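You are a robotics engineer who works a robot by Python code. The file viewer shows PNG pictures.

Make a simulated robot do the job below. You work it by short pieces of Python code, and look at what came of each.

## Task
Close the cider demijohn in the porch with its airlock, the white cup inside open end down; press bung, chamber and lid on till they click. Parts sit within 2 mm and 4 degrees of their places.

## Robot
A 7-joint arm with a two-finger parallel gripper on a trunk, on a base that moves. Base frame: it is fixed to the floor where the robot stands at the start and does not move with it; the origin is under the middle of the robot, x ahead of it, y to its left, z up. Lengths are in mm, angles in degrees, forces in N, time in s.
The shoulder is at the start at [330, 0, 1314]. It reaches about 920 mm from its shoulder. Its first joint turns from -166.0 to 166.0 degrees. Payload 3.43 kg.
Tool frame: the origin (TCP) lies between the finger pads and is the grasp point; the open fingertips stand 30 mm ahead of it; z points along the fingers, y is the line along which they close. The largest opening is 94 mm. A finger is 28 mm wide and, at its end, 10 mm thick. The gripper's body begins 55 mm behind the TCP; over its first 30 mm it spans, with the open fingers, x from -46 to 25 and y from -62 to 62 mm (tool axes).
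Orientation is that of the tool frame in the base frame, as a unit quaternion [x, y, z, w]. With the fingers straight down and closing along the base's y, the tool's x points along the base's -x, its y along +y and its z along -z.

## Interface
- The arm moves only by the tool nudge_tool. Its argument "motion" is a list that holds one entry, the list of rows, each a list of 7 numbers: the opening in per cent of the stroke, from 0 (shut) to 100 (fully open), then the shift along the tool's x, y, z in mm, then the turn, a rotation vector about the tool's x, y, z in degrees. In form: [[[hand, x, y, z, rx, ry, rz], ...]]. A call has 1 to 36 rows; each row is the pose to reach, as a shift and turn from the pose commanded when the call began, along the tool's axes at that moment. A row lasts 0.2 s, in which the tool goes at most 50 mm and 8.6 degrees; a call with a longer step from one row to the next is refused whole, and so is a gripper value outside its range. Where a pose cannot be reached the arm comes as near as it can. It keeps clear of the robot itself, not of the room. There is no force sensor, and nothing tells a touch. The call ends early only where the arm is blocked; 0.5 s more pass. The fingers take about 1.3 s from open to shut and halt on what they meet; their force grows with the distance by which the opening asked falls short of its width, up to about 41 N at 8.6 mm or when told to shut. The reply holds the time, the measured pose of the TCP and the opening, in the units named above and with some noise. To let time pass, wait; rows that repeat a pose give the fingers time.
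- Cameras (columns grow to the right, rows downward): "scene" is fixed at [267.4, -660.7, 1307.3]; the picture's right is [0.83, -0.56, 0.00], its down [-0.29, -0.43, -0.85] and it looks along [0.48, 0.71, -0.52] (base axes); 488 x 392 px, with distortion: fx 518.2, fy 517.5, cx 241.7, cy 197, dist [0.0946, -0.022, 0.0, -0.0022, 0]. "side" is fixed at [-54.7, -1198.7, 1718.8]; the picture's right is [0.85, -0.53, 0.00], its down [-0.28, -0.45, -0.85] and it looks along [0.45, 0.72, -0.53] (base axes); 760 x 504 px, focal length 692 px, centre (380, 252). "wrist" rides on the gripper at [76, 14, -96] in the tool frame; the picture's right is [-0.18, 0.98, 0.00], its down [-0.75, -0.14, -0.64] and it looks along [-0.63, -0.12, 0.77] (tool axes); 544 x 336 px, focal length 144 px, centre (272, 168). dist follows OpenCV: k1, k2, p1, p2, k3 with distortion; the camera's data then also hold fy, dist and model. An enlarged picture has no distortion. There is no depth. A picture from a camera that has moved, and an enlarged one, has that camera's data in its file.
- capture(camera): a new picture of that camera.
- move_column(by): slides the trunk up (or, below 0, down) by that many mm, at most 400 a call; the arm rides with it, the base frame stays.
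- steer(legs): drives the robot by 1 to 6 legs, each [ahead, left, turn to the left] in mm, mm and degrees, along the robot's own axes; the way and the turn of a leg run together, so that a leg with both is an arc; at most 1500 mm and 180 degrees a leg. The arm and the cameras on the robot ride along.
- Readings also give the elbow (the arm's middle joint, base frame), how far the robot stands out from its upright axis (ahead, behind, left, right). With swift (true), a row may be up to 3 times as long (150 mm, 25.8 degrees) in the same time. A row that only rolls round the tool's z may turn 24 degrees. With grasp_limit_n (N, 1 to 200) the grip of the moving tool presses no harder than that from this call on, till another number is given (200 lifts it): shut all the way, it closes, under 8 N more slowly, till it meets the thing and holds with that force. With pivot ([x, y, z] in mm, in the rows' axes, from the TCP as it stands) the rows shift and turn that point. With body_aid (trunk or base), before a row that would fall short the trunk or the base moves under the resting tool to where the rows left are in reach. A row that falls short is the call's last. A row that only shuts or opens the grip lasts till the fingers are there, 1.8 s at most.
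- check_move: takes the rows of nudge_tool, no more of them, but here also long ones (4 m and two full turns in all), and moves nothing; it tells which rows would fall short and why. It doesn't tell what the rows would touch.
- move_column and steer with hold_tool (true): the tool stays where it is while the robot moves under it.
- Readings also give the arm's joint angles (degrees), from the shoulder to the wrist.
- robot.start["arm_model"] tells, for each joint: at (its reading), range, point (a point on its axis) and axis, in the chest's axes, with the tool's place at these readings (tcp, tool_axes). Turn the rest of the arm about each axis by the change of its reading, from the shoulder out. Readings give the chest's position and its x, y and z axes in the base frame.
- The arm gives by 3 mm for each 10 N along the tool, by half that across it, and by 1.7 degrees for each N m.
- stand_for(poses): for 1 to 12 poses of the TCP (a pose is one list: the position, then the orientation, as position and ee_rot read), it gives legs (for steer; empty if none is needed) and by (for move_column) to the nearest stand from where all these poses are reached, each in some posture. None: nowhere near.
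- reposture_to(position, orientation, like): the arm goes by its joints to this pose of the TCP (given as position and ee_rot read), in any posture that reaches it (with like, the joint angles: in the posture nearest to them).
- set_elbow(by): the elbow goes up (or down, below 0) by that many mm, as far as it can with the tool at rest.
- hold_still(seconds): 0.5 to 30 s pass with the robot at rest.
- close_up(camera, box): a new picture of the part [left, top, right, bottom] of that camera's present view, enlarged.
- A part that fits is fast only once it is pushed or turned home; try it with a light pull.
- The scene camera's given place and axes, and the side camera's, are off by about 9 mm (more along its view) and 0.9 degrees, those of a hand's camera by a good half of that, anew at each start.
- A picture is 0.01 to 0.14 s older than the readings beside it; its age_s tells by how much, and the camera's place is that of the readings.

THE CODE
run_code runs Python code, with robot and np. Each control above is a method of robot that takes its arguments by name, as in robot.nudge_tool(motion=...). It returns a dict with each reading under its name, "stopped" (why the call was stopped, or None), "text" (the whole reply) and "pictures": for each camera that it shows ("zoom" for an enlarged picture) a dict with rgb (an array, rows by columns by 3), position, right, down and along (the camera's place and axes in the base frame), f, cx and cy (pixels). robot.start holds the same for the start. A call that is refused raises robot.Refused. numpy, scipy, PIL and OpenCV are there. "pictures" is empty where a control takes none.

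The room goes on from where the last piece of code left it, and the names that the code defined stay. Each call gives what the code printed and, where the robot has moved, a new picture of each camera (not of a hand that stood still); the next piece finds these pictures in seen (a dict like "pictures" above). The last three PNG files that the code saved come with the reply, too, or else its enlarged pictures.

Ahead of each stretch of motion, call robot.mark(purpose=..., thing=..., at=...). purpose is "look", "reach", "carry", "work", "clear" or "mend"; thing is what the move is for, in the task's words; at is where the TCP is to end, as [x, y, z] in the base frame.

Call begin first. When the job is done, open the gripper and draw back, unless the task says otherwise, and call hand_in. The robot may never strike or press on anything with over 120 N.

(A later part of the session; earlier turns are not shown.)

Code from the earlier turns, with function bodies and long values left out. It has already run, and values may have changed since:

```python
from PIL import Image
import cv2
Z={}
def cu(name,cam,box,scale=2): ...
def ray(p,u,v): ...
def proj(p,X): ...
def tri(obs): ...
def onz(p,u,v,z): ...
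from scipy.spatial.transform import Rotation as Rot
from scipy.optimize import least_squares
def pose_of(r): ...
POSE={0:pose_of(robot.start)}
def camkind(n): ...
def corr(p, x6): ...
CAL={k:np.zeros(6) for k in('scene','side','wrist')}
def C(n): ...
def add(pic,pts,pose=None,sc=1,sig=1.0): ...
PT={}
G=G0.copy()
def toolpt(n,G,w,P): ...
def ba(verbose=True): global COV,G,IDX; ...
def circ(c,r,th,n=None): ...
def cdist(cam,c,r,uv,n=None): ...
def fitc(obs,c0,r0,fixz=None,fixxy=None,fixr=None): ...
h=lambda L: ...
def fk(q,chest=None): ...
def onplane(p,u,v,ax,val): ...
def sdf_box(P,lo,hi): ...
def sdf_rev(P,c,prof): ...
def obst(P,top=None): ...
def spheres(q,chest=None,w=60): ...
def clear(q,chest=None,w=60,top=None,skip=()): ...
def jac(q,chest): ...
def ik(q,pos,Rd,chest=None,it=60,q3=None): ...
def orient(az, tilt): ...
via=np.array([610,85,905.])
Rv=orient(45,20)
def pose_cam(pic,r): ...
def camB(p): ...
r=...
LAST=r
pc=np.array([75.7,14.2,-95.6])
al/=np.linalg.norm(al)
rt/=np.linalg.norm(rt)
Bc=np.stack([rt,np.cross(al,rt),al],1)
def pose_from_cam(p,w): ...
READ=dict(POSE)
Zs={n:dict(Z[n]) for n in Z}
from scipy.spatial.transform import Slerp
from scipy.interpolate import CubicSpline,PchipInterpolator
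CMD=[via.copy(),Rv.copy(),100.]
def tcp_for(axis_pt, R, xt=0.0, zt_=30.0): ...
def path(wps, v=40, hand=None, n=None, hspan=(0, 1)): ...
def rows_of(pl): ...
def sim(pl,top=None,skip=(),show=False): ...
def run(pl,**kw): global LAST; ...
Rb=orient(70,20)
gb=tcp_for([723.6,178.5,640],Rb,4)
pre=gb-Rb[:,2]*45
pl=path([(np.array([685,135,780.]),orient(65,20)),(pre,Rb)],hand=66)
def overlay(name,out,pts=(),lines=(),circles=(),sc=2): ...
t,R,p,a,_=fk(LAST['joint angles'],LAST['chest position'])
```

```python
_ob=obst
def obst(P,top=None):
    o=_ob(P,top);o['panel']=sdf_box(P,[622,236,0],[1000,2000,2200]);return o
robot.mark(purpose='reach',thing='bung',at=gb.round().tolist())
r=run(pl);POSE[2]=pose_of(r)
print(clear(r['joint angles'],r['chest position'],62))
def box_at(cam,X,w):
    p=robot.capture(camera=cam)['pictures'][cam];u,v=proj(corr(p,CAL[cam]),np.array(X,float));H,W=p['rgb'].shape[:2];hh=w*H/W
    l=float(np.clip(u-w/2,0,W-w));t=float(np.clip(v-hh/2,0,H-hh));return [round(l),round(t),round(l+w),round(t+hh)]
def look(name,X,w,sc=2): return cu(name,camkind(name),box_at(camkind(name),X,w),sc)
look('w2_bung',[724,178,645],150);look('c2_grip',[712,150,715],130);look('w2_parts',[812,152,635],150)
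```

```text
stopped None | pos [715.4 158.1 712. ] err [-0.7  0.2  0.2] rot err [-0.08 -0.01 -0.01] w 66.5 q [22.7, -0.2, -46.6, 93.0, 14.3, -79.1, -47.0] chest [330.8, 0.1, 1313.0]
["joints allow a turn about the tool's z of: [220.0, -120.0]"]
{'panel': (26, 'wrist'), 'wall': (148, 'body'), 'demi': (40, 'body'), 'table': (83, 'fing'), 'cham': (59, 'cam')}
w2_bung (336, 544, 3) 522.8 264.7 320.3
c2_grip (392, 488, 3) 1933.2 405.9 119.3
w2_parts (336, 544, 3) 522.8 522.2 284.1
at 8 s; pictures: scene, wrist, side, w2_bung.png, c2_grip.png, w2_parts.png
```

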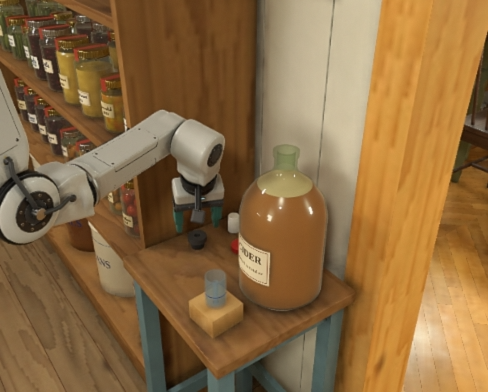

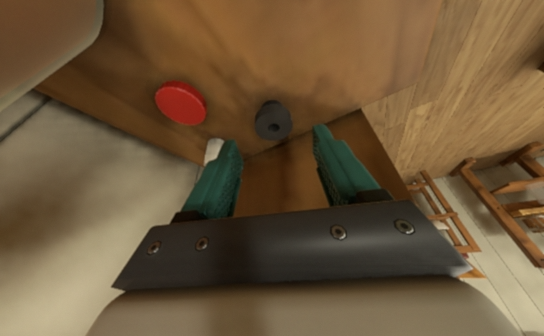

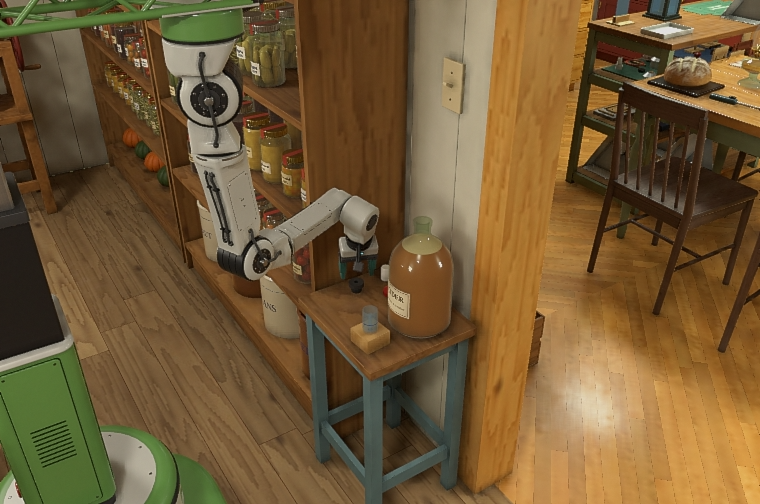

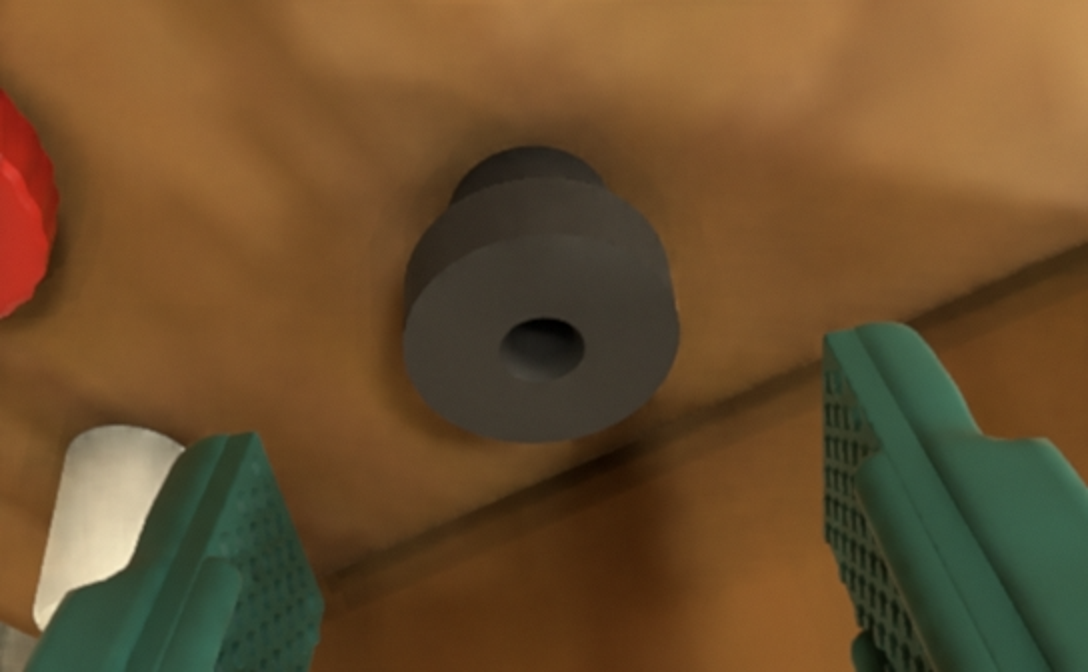

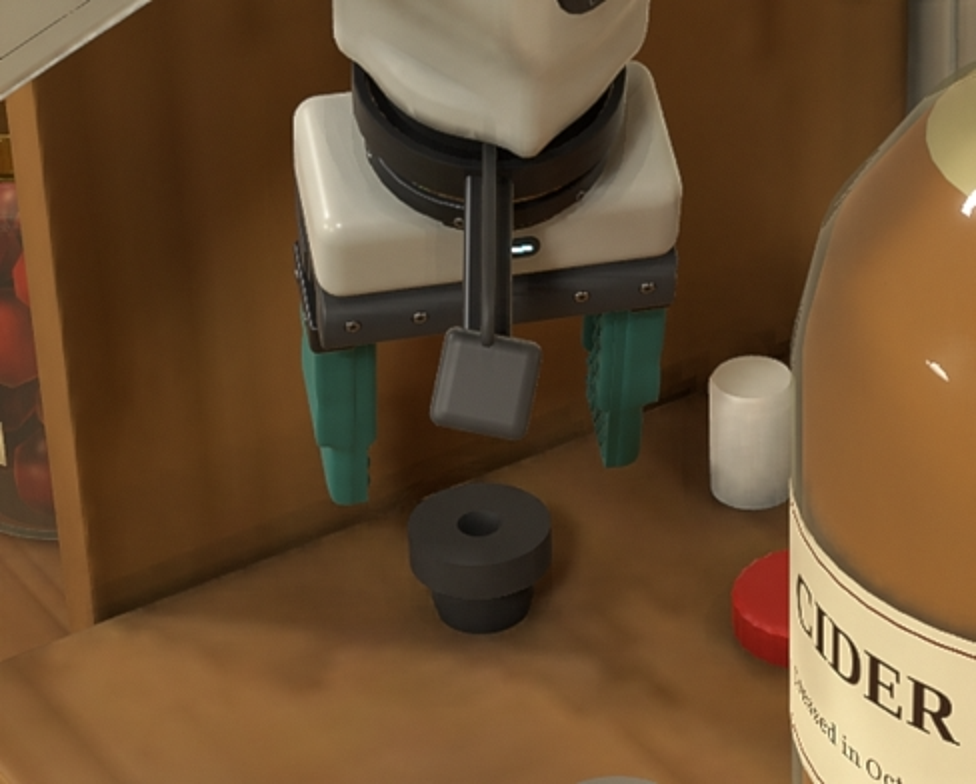

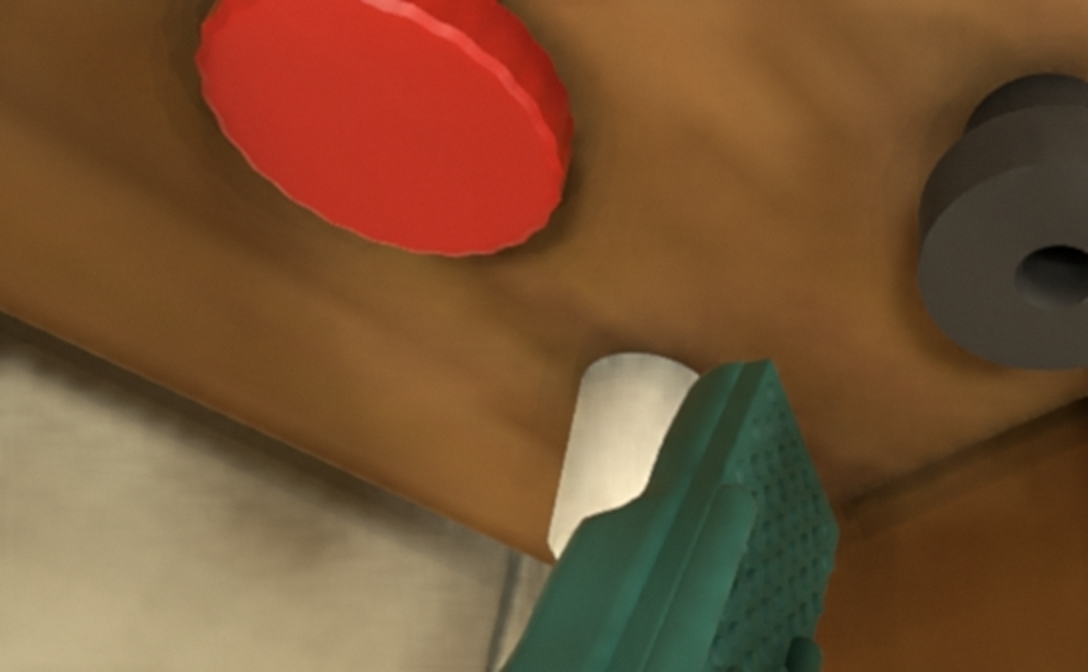

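```python
READ[2]=POSE[2]
t,R,w=POSE[2];p=Z['w2_bung'];print(R.T@(p['position']-t),np.degrees(Rot.from_matrix((R@Bc).T@camB(p)).as_rotvec()))
add('c2_grip',{'S1':(352,326),'S2':(420,317),'S3':(582,296),'S4':(647,287)},2,2,0.8)
add('w2_bung',{'bung':(542,350)},None,2)
WRAW={n:dict(Z[n]) for n in Z if n[0]=='w'}
def poseid(n): 
    import re
    m=re.match(r'.(\d+)_',n);return int(m.group(1)) if m else 0
def variant(v):
    for n in Z:
        if n[0]=='w' and n not in WRAW: WRAW[n]=dict(Z[n])
    for n,p in WRAW.items():
        k=poseid(n)
        if v=='A': Z[n]=dict(p);POSE[k]=pose_from_cam(p,READ[k][2])
        else:
            t,R,w=READ[k];POSE[k]=READ[k];B=R@Bc;Z[n]=dict(p,position=t+R@pc,right=B[:,0],down=B[:,1],along=B[:,2])
for v in 'BA':
    variant(v);print(v);ba()
    t,R,w=POSE[2];print('bung top in tool',R.T@(PT['bung']-t))
    print('tips',[R.T@(onplane(dict(C('w2_bung'),position=R.T@(C('w2_bung')['position']-t),right=R.T@C('w2_bung')['right'],down=R.T@C('w2_bung')['down'],along=R.T@C('w2_bung')['along']),u/2,v_/2,2,G[5])@R.T) for u,v_ in((824,337),(826,540),(258,432),(324,605))])
```

```text
[ 76.08  13.44 -95.57] [ 0.07 -0.11  0.09]
B
scene [ 0.03 -6.6  15.53  0.41  0.37  0.07] [1.04 0.71 0.77 0.04 0.07 0.05]
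side [ 0.74  1.46 -8.89  0.38 -0.08 -0.19] [1.79 1.28 1.4  0.04 0.06 0.06]
wrist [-2.98 -1.59 12.91  0.01  0.17 -0.1 ] [0.11 0.43 0.6  0.08 0.06 0.04]
G [ 24.61  39.64  21.69 -64.29  13.59  30.04   0.98]
T_led [ 26.24   6.24 -89.51] [0.56 0.35 0.73]
blkFt [671.24   3.85 657.44] [0.49 0.65 0.8 ]
blkLt [601.15  -4.77 657.45] [0.57 0.9  0.83]
blkNb [609.86 -73.15 617.86] [0.5  0.73 0.89]
blkNt [609.88 -73.15 657.43] [0.49 0.72 0.82]
blkRb [679.14 -65.38 617.89] [0.46 0.62 0.88]
blkRt [679.18 -65.52 657.43] [0.44 0.57 0.78]
bung [723.86 179.18 647.77] [0.5  0.87 0.9 ]
cupt [825.79 187.38 657.7 ] [0.99 1.27 1.15]
labb [726.74 -77.39 683.55] [0.43 0.55 0.81]
labt [726.76 -77.32 758.81] [0.41 0.52 0.75]
rms 0.4750366280365478
bung top in tool [ 0.55 -0.69 68.12]
tips [array([13.32, 34.35, 30.04]), array([-15.44,  34.55,  30.04]), array([ 13.45, -33.98,  30.04]), array([-13.89, -34.22,  30.04])]
A
scene [ 1.6  -7.01 19.56  0.37  0.32 -0.04] [1.03 0.72 0.79 0.04 0.07 0.05]
side [ 1.98  0.24 -1.71  0.32 -0.1  -0.27] [1.76 1.29 1.4  0.04 0.06 0.06]
wrist [-2.63 -1.73 14.21  0.01 -0.05 -0.07] [0.11 0.44 0.62 0.08 0.06 0.04]
G [ 24.17  39.41  21.59 -63.34  13.38  30.38   0.66]
T_led [ 25.56   6.48 -88.23] [0.56 0.35 0.76]
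blkFt [672.2    4.15 657.15] [0.49 0.65 0.82]
blkLt [602.58  -4.98 657.17] [0.57 0.9  0.85]
blkNb [611.38 -73.12 617.81] [0.49 0.73 0.9 ]
blkNt [611.4  -73.09 657.17] [0.49 0.71 0.83]
blkRb [680.18 -65.22 617.85] [0.46 0.62 0.89]
blkRt [680.2  -65.26 657.15] [0.44 0.57 0.79]
bung [724.78 178.39 647.49] [0.49 0.86 0.9 ]
cupt [824.8  184.56 659.08] [0.94 1.24 1.14]
labb [727.51 -77.23 683.31] [0.43 0.55 0.83]
labt [727.51 -77.12 758.28] [0.41 0.52 0.78]
rms 0.4805875458183871
bung top in tool [ 0.43 -0.85 68.12]
tips [array([12.95, 33.94, 30.38]), array([-15.59,  34.06,  30.38]), array([ 13.18, -33.95,  30.38]), array([-13.99, -34.27,  30.38])]
at 8 s; pictures: none, as the robot has not moved
```

```python
variant('B');ba(False)
gb=tcp_for([724.4,179.0,639.3],Rb,4)
robot.mark(purpose='reach',thing='bung',at=gb.round().tolist())
pl=path([(gb,Rb)],v=18,hand=56);pl.append((gb,Rb,0.))
r=run(pl);READ[3]=POSE[3]=pose_of(r)
look('w3_bung',[724,178,645],150);look('c3_grip',[720,170,660],80);look('s3_grip',[720,170,660],90,1)
```

```text
stopped None | pos [722.4 172.3 669.5] err [ 0.2 -0.6  0.6] rot err [ 0.03  0.06 -0.09] w 38.0 q [19.8, 3.3, -48.2, 82.6, 16.5, -70.2, -44.8] chest [330.8, 0.0, 1313.0]
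["joints allow a turn about the tool's z of: [210.0, -130.0]"]
w3_bung (336, 544, 3) 520.8 261.2 238.5
c3_grip (392, 488, 3) 3171.0 516.4 -24.7
s3_grip (504, 760, 3) 5815.9 573.2 16.8
at 10 s; pictures: scene, wrist, side, w3_bung.png, c3_grip.png, s3_grip.png
```

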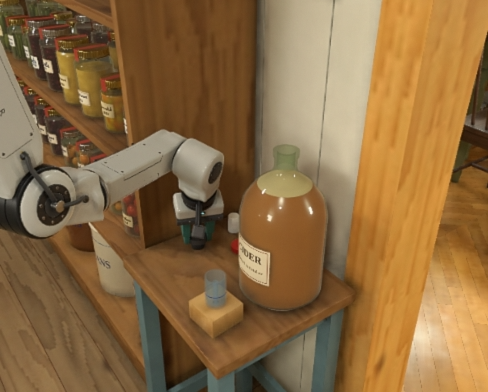

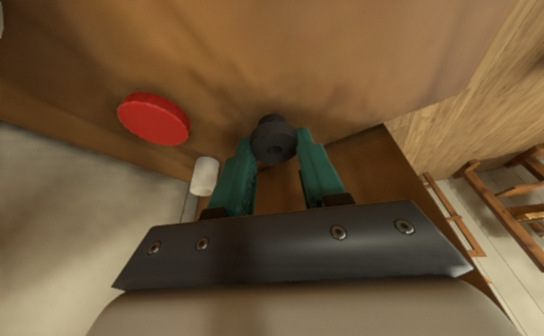

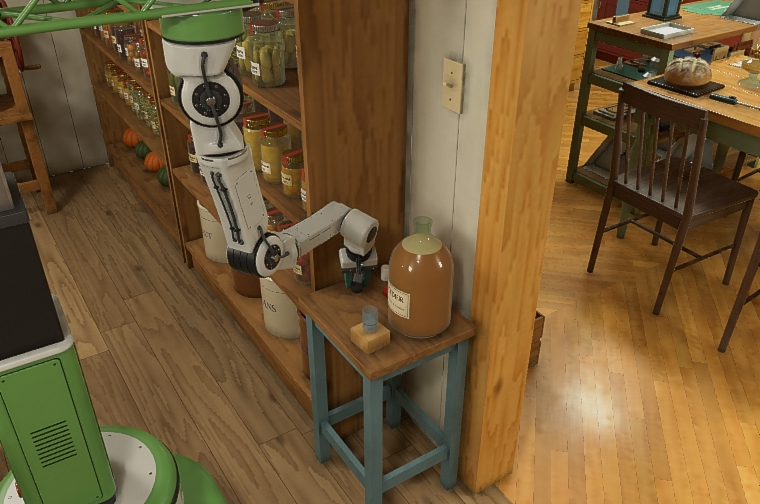

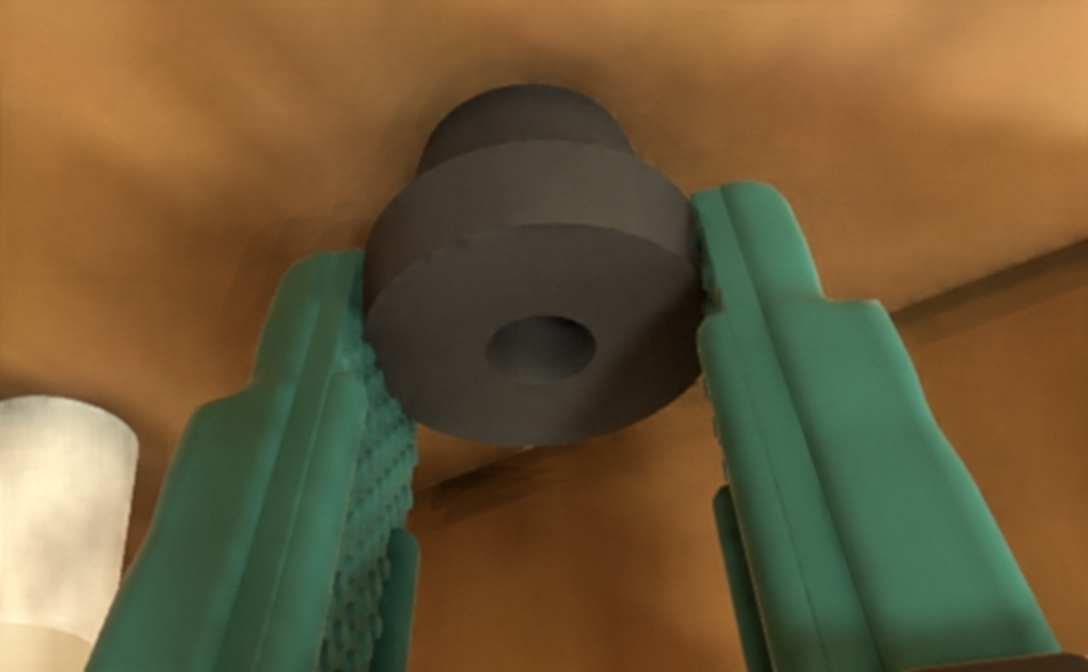

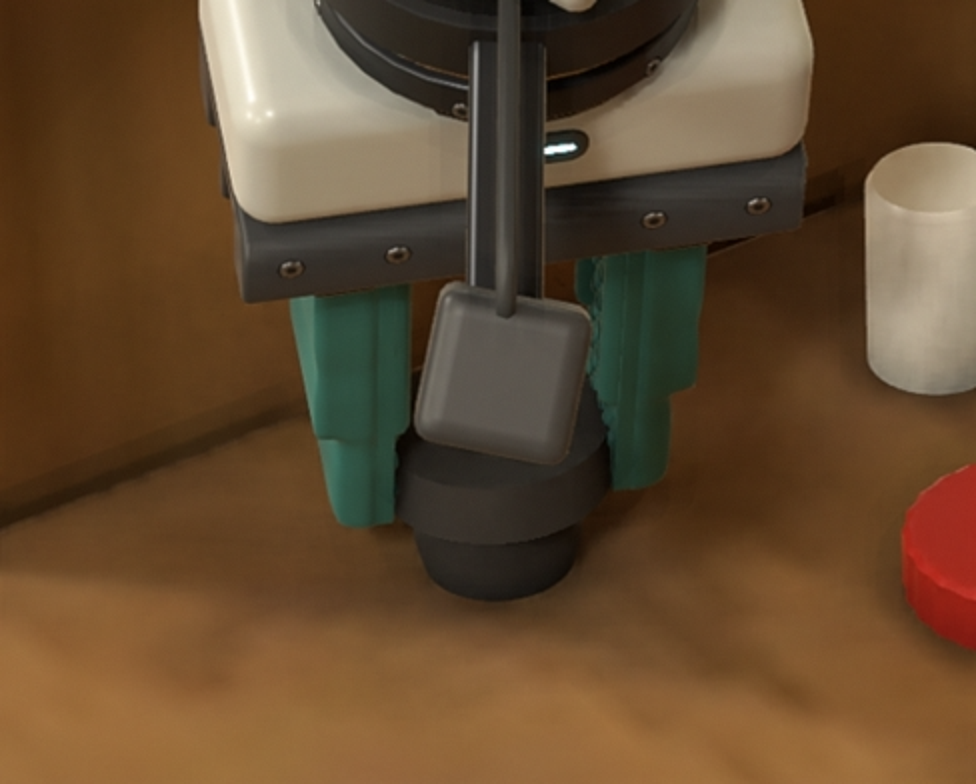

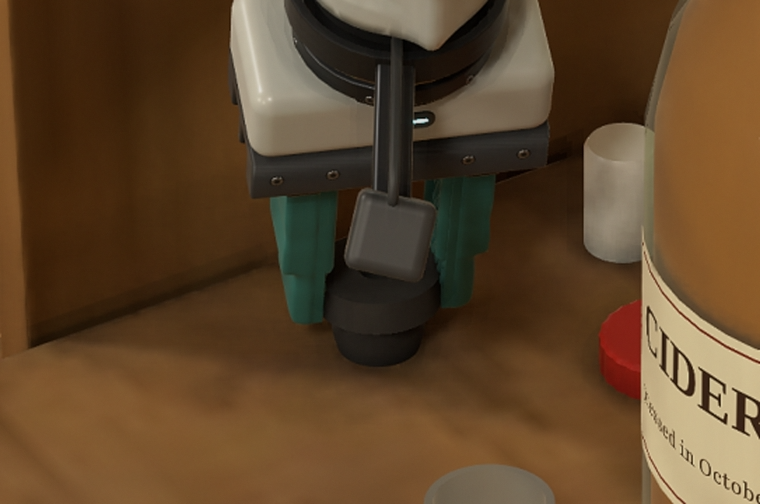

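```python
look('w3_lid',[799,118,628],100);look('w3_cup',[825,187,640],70)
add('c3_grip',{'S1':(291,269),'S2':(398,255),'S3':(654,219),'S4':(758,205)},3,2,0.8)
add('s3_grip',{'S1':(277,181),'S2':(333,174),'S3':(468,160),'S4':(523,154)},3,1,1)
variant('B');ba(False)
top=fitc([('w3_bung',h([(364,325),(540,223),(440,247),(640,238),(540,445),(430,427),(660,412),(700,370),(385,285)]))],[724,179,648],20.5,fixr=20.5);print(top)
hole=fitc([('w3_bung',h([(486,352),(596,346),(541,315),(541,384)]))],[724,179,648],6.5,fixz=top[0][2]);print(hole)
print('flange bottom',fitc([('w3_bung',h([(540,141),(420,177),(635,155),(370,235),(685,200)])),('c3_grip',h([(500,543),(415,527),(580,522)]))],[724,179,635],20.5,fixr=20.5))
print('plug bottom',fitc([('w3_bung',h([(535,84),(470,98),(595,101)])),('c3_grip',h([(497,600),(450,589),(545,587)])),('s3_grip',[(378,366),(350,359),(405,358)])],[724,179,618],13,fixr=13.3))
```

```text
w3_lid (336, 544, 3) 781.2 884.4 390.2
w3_cup (336, 544, 3) 1100.8 776.0 91.6
(array([722.95, 174.21, 652.47]), 20.5, np.float64(0.8121549719511854))
(array([722.88, 174.47, 652.47]), np.float64(6.415221534085056), np.float64(0.3320201598422059))
flange bottom (array([724.18, 177.01, 637.18]), 20.5, np.float64(1.0859958947385266))
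plug bottom (array([723.84, 176.54, 620.16]), 13.3, np.float64(0.6005412213277622))
at 10 s; pictures: w3_lid.png, w3_cup.png
```

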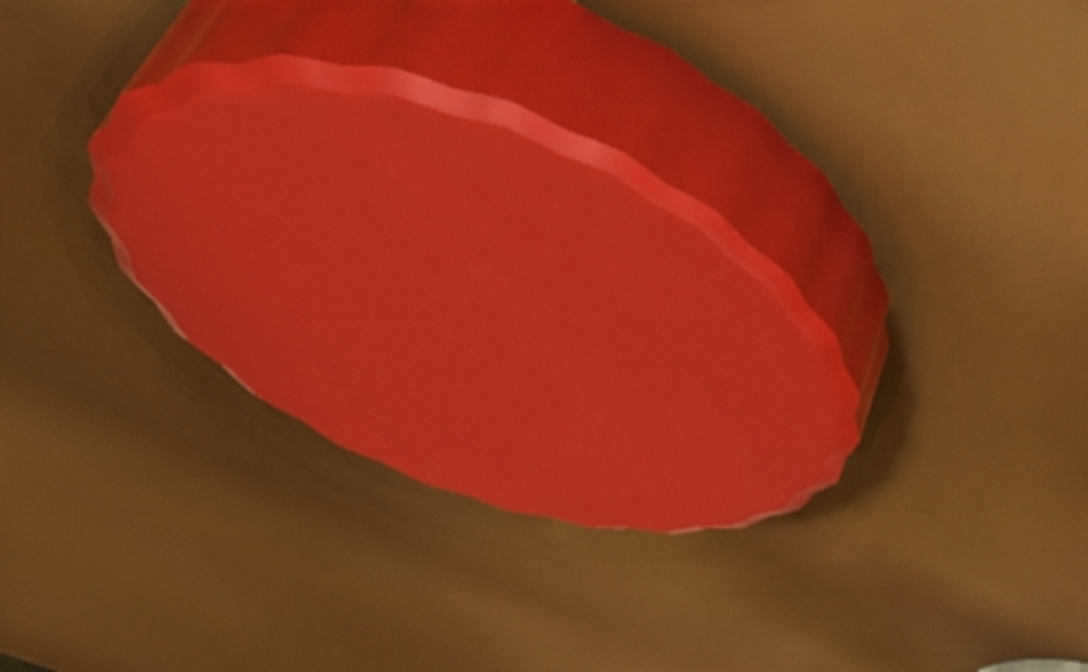

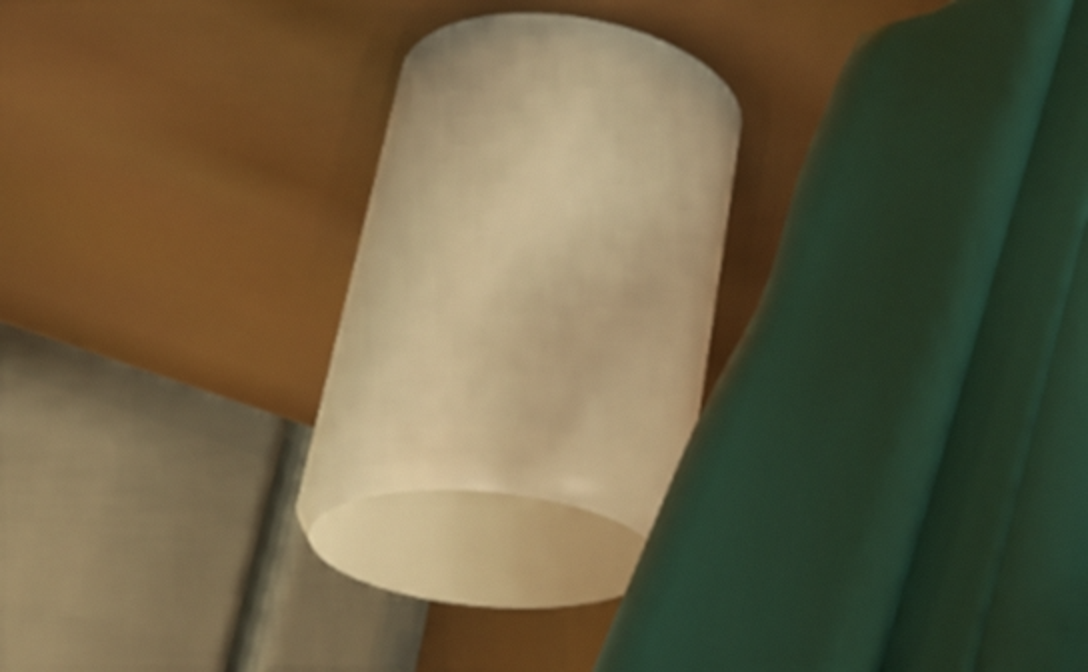

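```python
BT=[('w3_bung',h([(364,325),(540,223),(440,247),(640,238),(540,445),(430,427),(660,412),(700,370),(385,285)]))]
top=fitc(BT,[724,179,648],21,fixz=PT['bung'][2]);print(top)
t,R,w=POSE[3];bung_t=R.T@(top[0]-t);bung_n=R.T@[0,0,1.];print('bung top in tool',bung_t,bung_n)
NO=[('c_neck',[(191,86),(309,89),(250,62),(250,113)]),('s_neck',[(313,158),(460,160),(386,123),(386,194)]),('w1_neck',h([(178,577),(585,598),(400,612),(300,607),(500,611),(230,597)]))]
neck=fitc(NO,[797,-24,917],23);print('neck',neck)
print('neck in',fitc([('c_neck',[(209,87),(291,88),(250,69),(250,105)]),('s_neck',[(335,158),(438,160),(386,134),(386,184)]),('w1_neck',h([(252,581),(532,595),(390,604)]))],neck[0],16))
print('foam',fitc([('c_neck',[(122,230),(364,238),(245,293),(243,171),(160,274),(330,276)]),('s_neck',[(227,335),(533,340),(385,417),(380,256)]),('w1_neck',h([(178,150),(350,93),(600,133),(865,285),(700,348),(450,314),(250,235)]))],[797,-24,852],50))
print('lid top',fitc([('w1_parts',h([(244,360),(433,380),(345,448),(325,297),(270,420),(410,428)])),('w3_lid',h([(88,180),(290,56),(620,155),(858,420),(680,532),(400,470),(200,350)])),('c_cup',h([(342,630),(462,532),(400,552),(462,722),(390,700),(355,590)]))],[800,118,628],22))
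print('lid bottom',fitc([('w1_parts',h([(325,269),(270,287),(395,295)])),('w3_lid',h([(680,58),(800,155),(885,295)])),('c_cup',h([(342,680),(360,738),(420,776),(385,760)]))],[800,118,618],22.5,fixr=22.7))
print('cup top',fitc([('w1_parts',h([(487,620),(573,620),(529,590),(529,651)])),('w3_cup',h([(308,535),(470,489),(520,608),(630,527),(400,595)])),('c_cup',h([(385,109),(298,157),(385,203),(470,155)]))],[826,187,658],12))
print('cup bottom',fitc([('w1_parts',h([(529,481),(495,495),(565,495)])),('w3_cup',h([(530,12),(410,52),(650,33),(735,95)])),('c_cup',h([(385,445),(295,405),(320,431),(440,435)]))],[826,187,618],13))
```

```text
(array([725.36, 179.2 , 648.31]), np.float64(21.673412035896177), np.float64(0.8120347077130065))
bung top in tool [ 0.21 -0.43 22.47] [-0.34  0.   -0.94]
neck (array([792.29, -28.48, 919.93]), np.float64(23.06886714355011), np.float64(0.5068634952161347))
neck in (array([792.41, -28.38, 919.58]), np.float64(16.13384679876154), np.float64(0.31605560150091605))
foam (array([792.71, -28.16, 855.34]), np.float64(49.26527233945566), np.float64(2.2058622090205344))
lid top (array([800.73, 116.99, 630.38]), np.float64(23.18044778247482), np.float64(1.8760835713896697))
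lid bottom (array([799.64, 116.82, 620.09]), 22.7, np.float64(1.144216165641338))
cup top (array([825.3 , 186.24, 660.73]), np.float64(12.196396249329936), np.float64(1.7552299822562087))
cup bottom (array([825.54, 186.65, 619.87]), np.float64(13.175817000205042), np.float64(1.4748057310290765))
at 10 s; pictures: none, as the robot has not moved
```

```python
DEMI=np.array([792.4,-28.4]);ZN=919.7;TOP=921
Rn=orient(15,20)
def tcp_hold(top_pt,R,part_t): return np.asarray(top_pt,float)-R@part_t
above=tcp_hold([*DEMI,ZN+30+12],Rn,bung_t)
wps=[(gb+[-3,-8,45],Rb),(np.array([700,115,860.]),orient(50,20)),(np.array([735,45,980.]),orient(28,20)),(above+[-3,5,12],orient(16,20)),(above,Rn)]
pl=path(wps,v=38);sim(pl,show=True)
B_=np.array([p+R@(bung_t-bung_n*s) for p,R,_ in pl for s in (6,24)]);print((obst(B_)['demi']-np.tile([22,15],len(pl))).round())
```

```text
0 [722. 172. 678.] [ 20.   3. -48.  85.  16. -72. -45.] 0.0
1 [720. 167. 706.] [ 21.   1. -47.  91.  15. -77. -46.] 0.0
2 [716. 158. 742.] [ 22.  -1. -46.  99.  13. -83. -43.] 0.0
3 [710. 147. 778.] [ 23.  -3. -45. 106.  10. -89. -39.] 0.0
4 [704. 134. 814.] [ 24.  -5. -45. 114.   8. -94. -35.] 0.0
5 [700. 120. 848.] [ 25.  -5. -44. 120.   7. -99. -31.] 0.0
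6 [701. 105. 883.] [  25.   -4.  -44.  125.    7. -104.  -25.] 0.0
7 [709.  89. 921.] [  26.   -0.  -45.  129.    8. -110.  -18.] 0.0
8 [720.  70. 956.] [  27.    5.  -44.  132.   10. -115.  -11.] 3.4
9 [733.  49. 978.] [  32.    9.  -48.  133.   12. -115.   -4.] 22.2
10 [752.  19. 988.] [  41.   14.  -55.  131.   16. -115.    2.] 20.9
11 [775. -14. 994.] [  48.   20.  -60.  128.   21. -115.    8.] 7.8
12 [784. -27. 992.] [  49.   21.  -59.  127.   21. -115.    9.] 0.3
13 [785. -30. 983.] [  50.   20.  -60.  126.   20. -114.    8.] 0.0
14 rows; end q [  50.   20.  -60.  126.   20. -114.    8.] {'panel': (14, 'wrist', 0), 'wall': (99, 'body', 13), 'demi': (47, 'body', 1), 'table': (49, 'fing', 0), 'cham': (49, 'cam', 0)}
every row is in reach
[112. 119. 108. 115. 100. 107.  92.  99.  82.  89.  76.  79.  72.  74.  76.  73.  76.  74.  56.  58.  32.  28.  24.  13.  21.  10.  13.   2.]
at 10 s; pictures: scene, wrist, side
```

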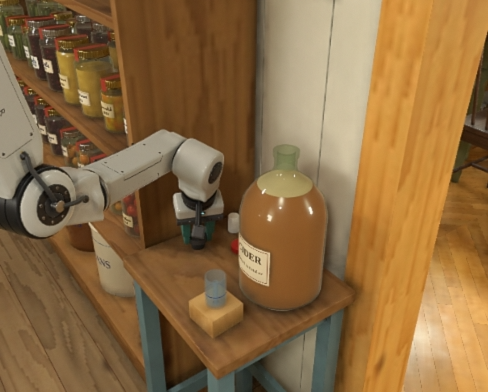

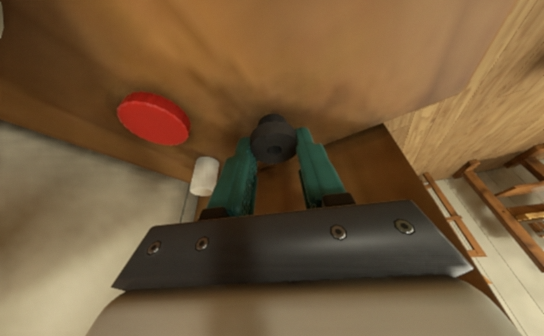

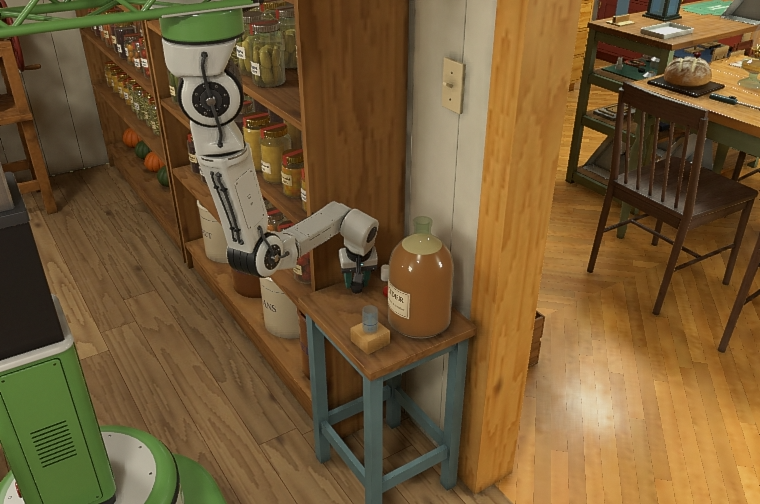

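```python
robot.mark(purpose='carry',thing='bung',at=above.round().tolist())
r=robot.move_column(by=75);LAST=r;CMD[0]=CMD[0]+[0,0,75]
print(r['position'],CMD[0],r['width'],r['chest position'],r['joint angles'],r['stopped'])
wps=[(np.array([705,120,865.]),orient(50,20)),(np.array([738,42,982.]),orient(28,20)),(above+[-4,6,11],orient(16,20)),(above,Rn)]
pl=path(wps,v=38)
q=np.array(LAST['joint angles']);ok=r['stopped'] is None and np.linalg.norm(np.array(r['position'])-CMD[0])<3
for p,R,h_ in pl:
    q,e=ik(q,p,R,np.array(LAST['chest position']));ok&=e<1 and min(v[0] for v in clear(q,LAST['chest position'],40).values())>10
print(ok,q)
if ok:
    r=run(pl);READ[4]=POSE[4]=pose_of(r)
    look('w4_b',[*DEMI,ZN+12],150);look('c4_b',[*DEMI,ZN+18],80);look('s4_b',[*DEMI,ZN+18],90,2)
```

```text
[722.5, 173.0, 742.9] [722.18 172.89 743.86] 38.0 [329.6, 0.6, 1387.5] [23.1, 3.6, -52.0, 82.4, 16.8, -69.9, -44.5] None
True [  35.77    9.13  -41.77  117.04    9.15 -103.72   -4.54]
stopped None | pos [783.4 -29.1 982.5] err [-1.7  0.8 -0.4] rot err [-0.02 -0.33 -0.08] w 38.0 q [32.1, 8.3, -37.7, 117.3, 8.2, -103.5, -5.4] chest [329.6, 0.5, 1387.5]
["joints allow a turn about the tool's z of: [180.0, -170.0]"]
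w4_b (336, 544, 3) 522.8 272.0 316.7
c4_b (392, 488, 3) 3167.8 -32.5 543.9
s4_b (504, 760, 3) 5815.9 18.8 571.2
at 15 s; pictures: scene, wrist, side, w4_b.png, c4_b.png, s4_b.png
```

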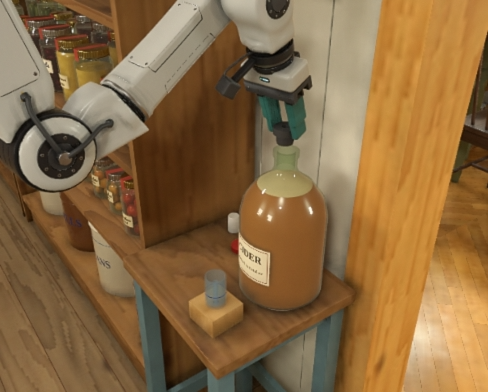

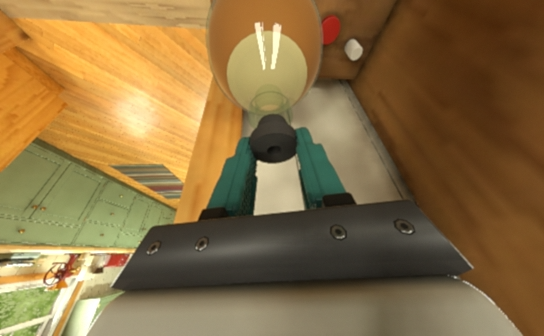

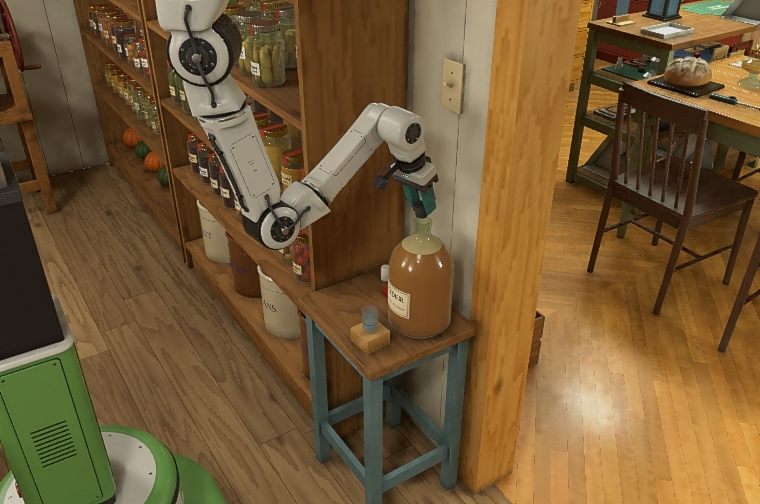

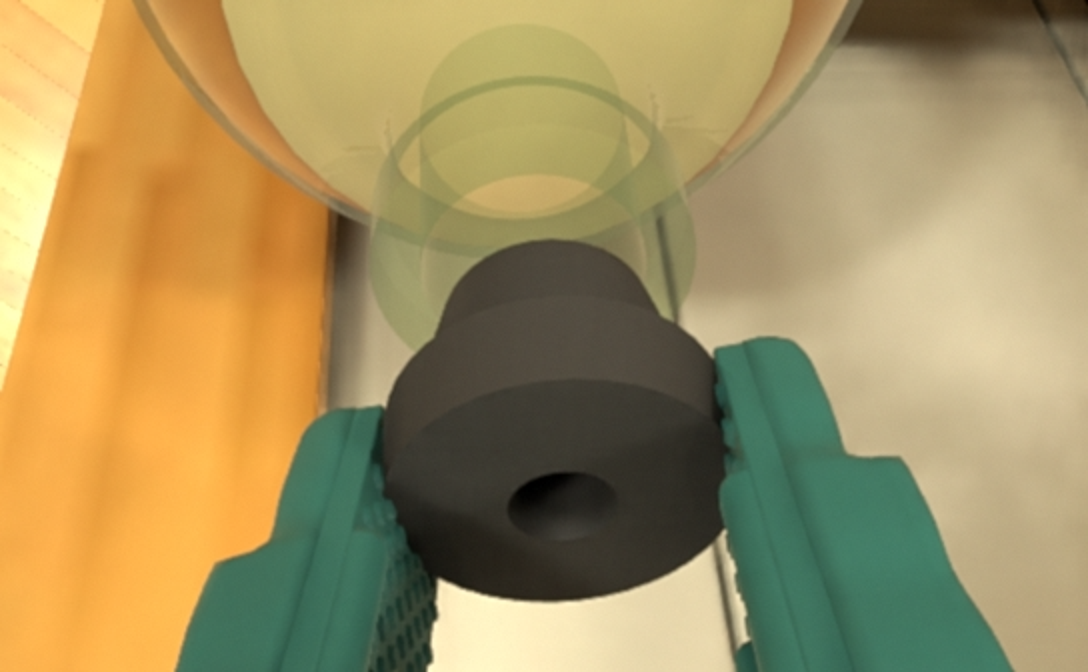

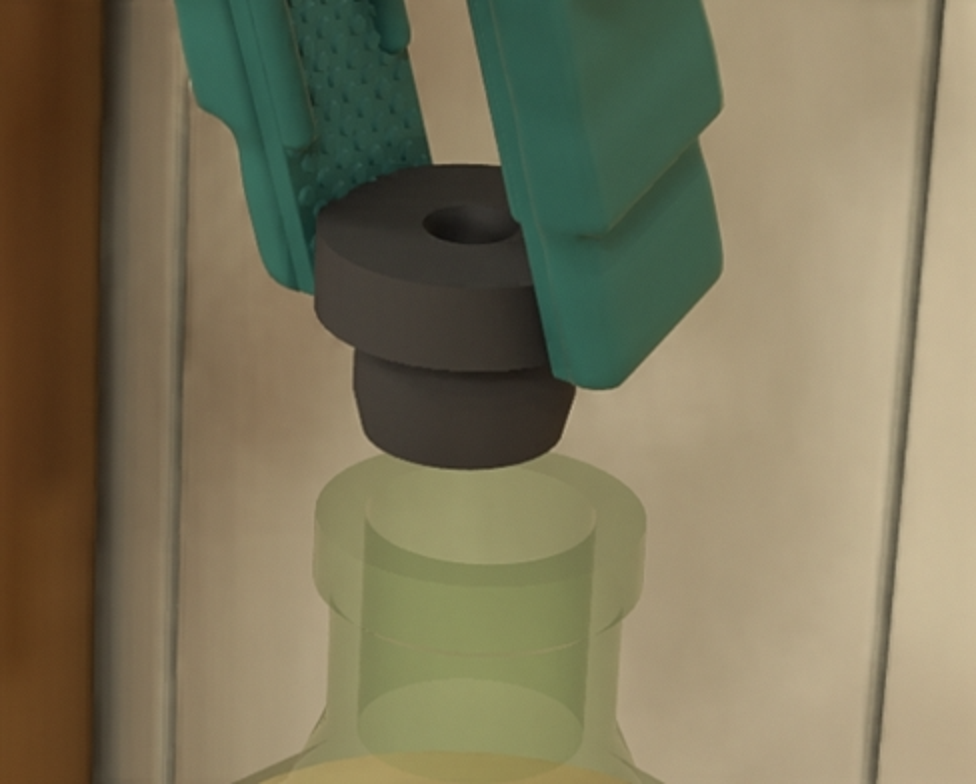

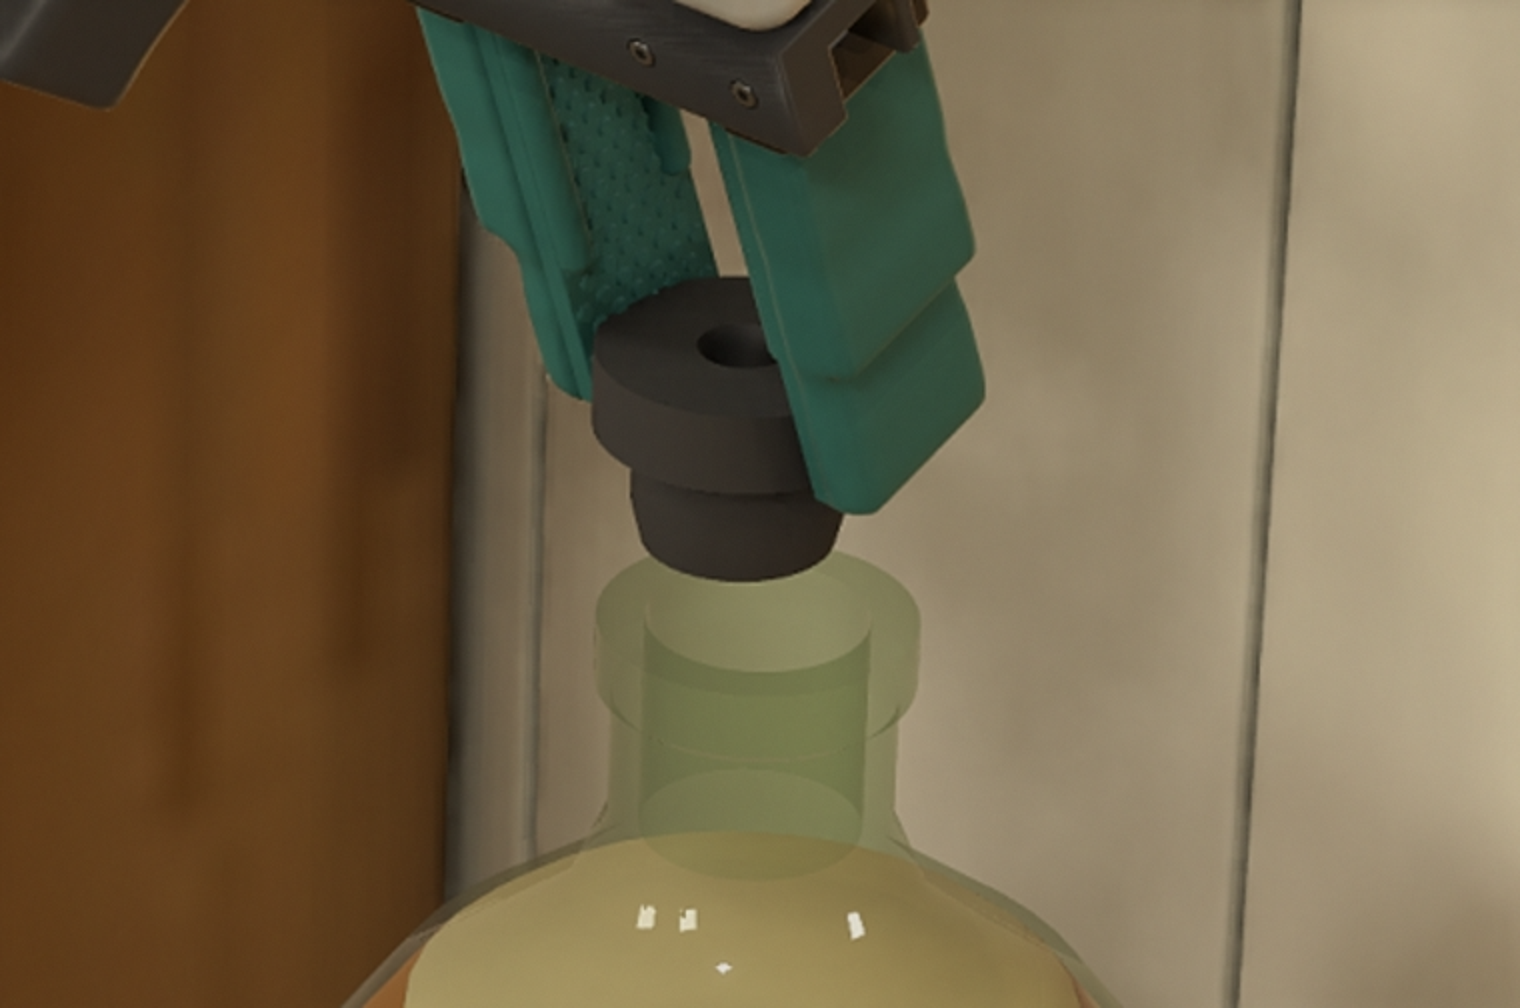

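```python
add('s4_b',{'S3':(641,51),'S4':(743,93)},4,2,1)
look('c4_g',POSE[4][0]+POSE[4][1]@[25,0,-70],90)
variant('B');ba(False)
def fitpart(circs,c0,tilt=False,quiet=False):
    # circs: name -> (z0, r0, [(pic, pts)], sigz, sigr); z relative to the first circle's z
    names=list(circs)
    def un(x):
        n=np.array([x[3],x[4],1.]);n/=np.linalg.norm(n);return x[:3],n,{k:(x[5+2*i],x[6+2*i]) for i,k in enumerate(names)}
    x0=np.r_[c0,0,0,[v for k in names for v in circs[k][:2]]].astype(float)
    cams={pic:C(pic) for k in names for pic,_ in circs[k][2]}
    def res(x):
        c,n,d=un(x);out=[]
        for k in names:
            for pic,uv in circs[k][2]: out.append(cdist(cams[pic],c+n*d[k][0],d[k][1],uv,n))
        pr=[x[3]/(0.1 if tilt else 1e-4),x[4]/(0.1 if tilt else 1e-4)]
        for i,k in enumerate(names):
            s=circs[k][3:] or (5,2)
            pr+=[(d[k][0]-circs[k][0])/(1e-3 if i==0 else s[0]),(d[k][1]-circs[k][1])/s[1]]
        return np.concatenate(out+[pr])
    s=least_squares(res,x0,loss='soft_l1',x_scale='jac',jac='3-point');c,n,d=un(s.x)
    sd=np.sqrt(np.diag(np.linalg.pinv(s.jac.T@s.jac)))
    if not quiet: print('c',c.round(2),'sd',sd[:3].round(2),'tilt deg',np.degrees(n[:2]).round(2),{k:(round(float(a),2),round(float(b),2)) for k,(a,b) in d.items()},'rms',round(float(np.sqrt(np.mean(s.fun**2))),2))
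    return c,n,d
NK={'out':(0,23,[('c4_b',h([(315,515),(647,522),(480,587),(380,457),(570,456)])),('s4_b',h([(596,620),(920,620),(758,696),(650,558),(860,557)])),('w4_b',h([(369,265),(696,252),(410,345),(680,315)]))]),
    'in':(0,16.1,[('c4_b',h([(366,513),(596,518),(480,564)])),('s4_b',h([(645,620),(871,621),(758,672)])),('w4_b',h([(422,265),(530,174),(646,256),(460,200),(600,192)]))],.01,2),
    'bot':(-36,16.1,[('c4_b',h([(358,725),(583,735),(470,678)])),('s4_b',h([(641,822),(862,825),(752,768),(752,880)])),('w4_b',h([(522,24),(419,122),(627,120),(520,218)]))])}
nk=fitpart(NK,[*DEMI,ZN])
BG={'top':(0,21.6,[('w4_b',h([(560,379),(460,403),(660,394),(387,478),(555,601),(450,583),(680,568)])),('c4_b',h([(316,226),(470,163),(470,287),(370,177),(370,272)])),('s4_b',h([(593,345),(735,276),(745,417),(640,297),(650,400)]))]),
    'hole':(0,6.6,[('w4_b',h([(508,508),(617,502),(562,471),(562,540)])),('c4_b',h([(423,224),(472,205),(472,243)])),('s4_b',h([(697,346),(745,324),(745,367)]))],.01,2),
    'fl':(-12.5,21.6,[('w4_b',h([(555,295),(440,335),(665,316)])),('c4_b',h([(315,305),(470,371),(360,350)])),('s4_b',h([(592,420),(745,493),(640,472)]))]),
    'bot':(-30,13.5,[('w4_b',h([(555,239),(490,254),(615,255)])),('c4_b',h([(465,469),(400,459),(530,459),(368,437),(556,442)])),('s4_b',h([(738,582),(680,571),(800,569)]))])}
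bg=fitpart(BG,[*DEMI,962]);bg2=fitpart(BG,[*DEMI,962],tilt=True)
print('offset',nk[0]-bg[0])
```

```text
c4_g (392, 488, 3) 2818.7 106.6 775.3
c [792.87 -27.99 918.56] sd [0.15 0.14 0.17] tilt deg [-0.  0.] {'out': (0.0, 23.13), 'in': (-0.0, 16.04), 'bot': (-33.73, 16.12)} rms 0.76
c [788.62 -27.63 962.88] sd [0.2  0.14 0.15] tilt deg [-0. -0.] {'top': (-0.0, 21.14), 'hole': (0.0, 6.5), 'fl': (-12.26, 20.84), 'bot': (-30.01, 13.67)} rms 0.57
c [788.26 -27.75 963.09] sd [0.26 0.15 0.17] tilt deg [-1.11 -0.25] {'top': (-0.0, 20.77), 'hole': (0.0, 6.38), 'fl': (-12.08, 20.76), 'bot': (-30.03, 13.81)} rms 0.46
offset [  4.25  -0.36 -44.32]
at 15 s; pictures: c4_g.png
```

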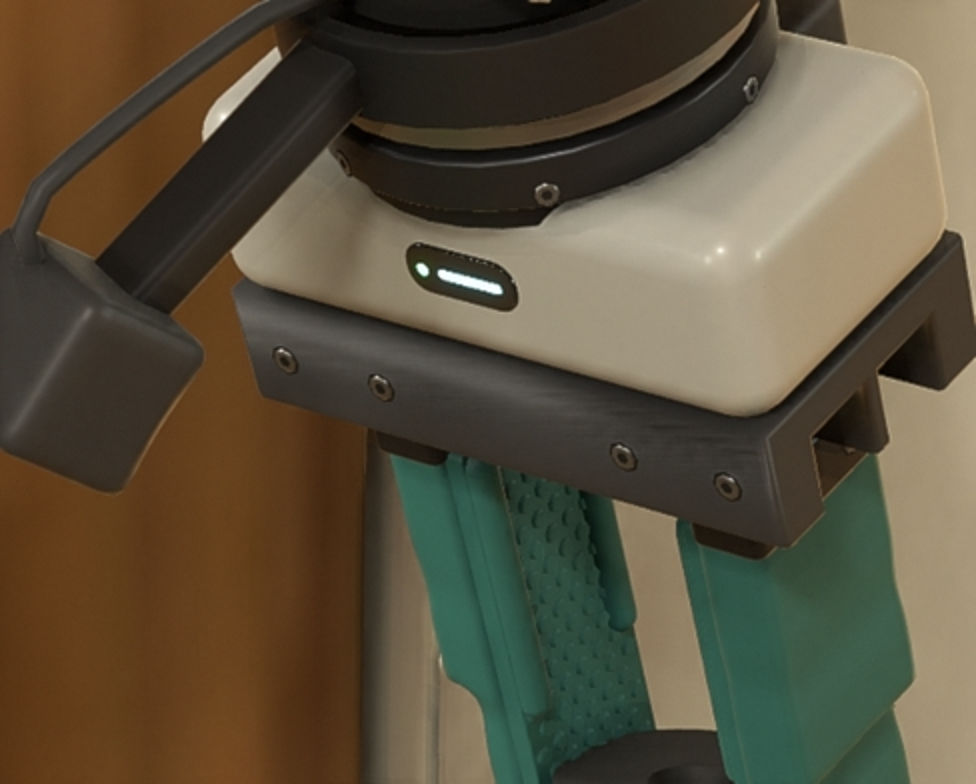

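```python
add('c4_g',{'S1':(285,360),'S2':(381,387),'S3':(623,456),'S4':(727,486),'T_led':(423,270)},4,2,0.8)
def turned(P,R,about,rv):
    Q=Rot.from_rotvec(np.radians(rv)).as_matrix();return about+Q@(P-about),Q@R
P1,R1=turned(CMD[0],CMD[1],np.array([788.6,-27.6,945.]),[-0.1,0.6,0])
P1=P1+[4.2,-0.3,0]
seat=P1+[0,0,-32.1]
robot.mark(purpose='carry',thing='bung',at=seat.round().tolist())
pl=[(CMD[0]+(P1-CMD[0])*f+[0,0,-d],R1,0.) for f,d in((.6,2),(1,6),(1,11),(1,16),(1,21),(1,25),(1,29),(1,32.1))]
r=run(pl);READ[5]=POSE[5]=pose_of(r)
look('w5_b',[*DEMI,ZN+5],150);look('c5_b',[*DEMI,ZN],70);look('s5_b',[*DEMI,ZN],90,2)
```

```text
stopped None | pos [789.4 -31.8 952.9] err [-0.2 -1.6  2.1] rot err [-0.06 -0.02  0.04] w 38.3 q [32.0, 7.6, -37.5, 112.6, 7.6, -99.3, -6.4] chest [329.2, 0.5, 1387.8]
["joints allow a turn about the tool's z of: [180.0, -170.0]"]
w5_b (336, 544, 3) 522.8 264.7 262.3
c5_b (392, 488, 3) 3561.0 -60.2 521.9
s5_b (504, 760, 3) 5846.6 16.9 518.0
at 16 s; pictures: scene, wrist, side, w5_b.png, c5_b.png, s5_b.png
```

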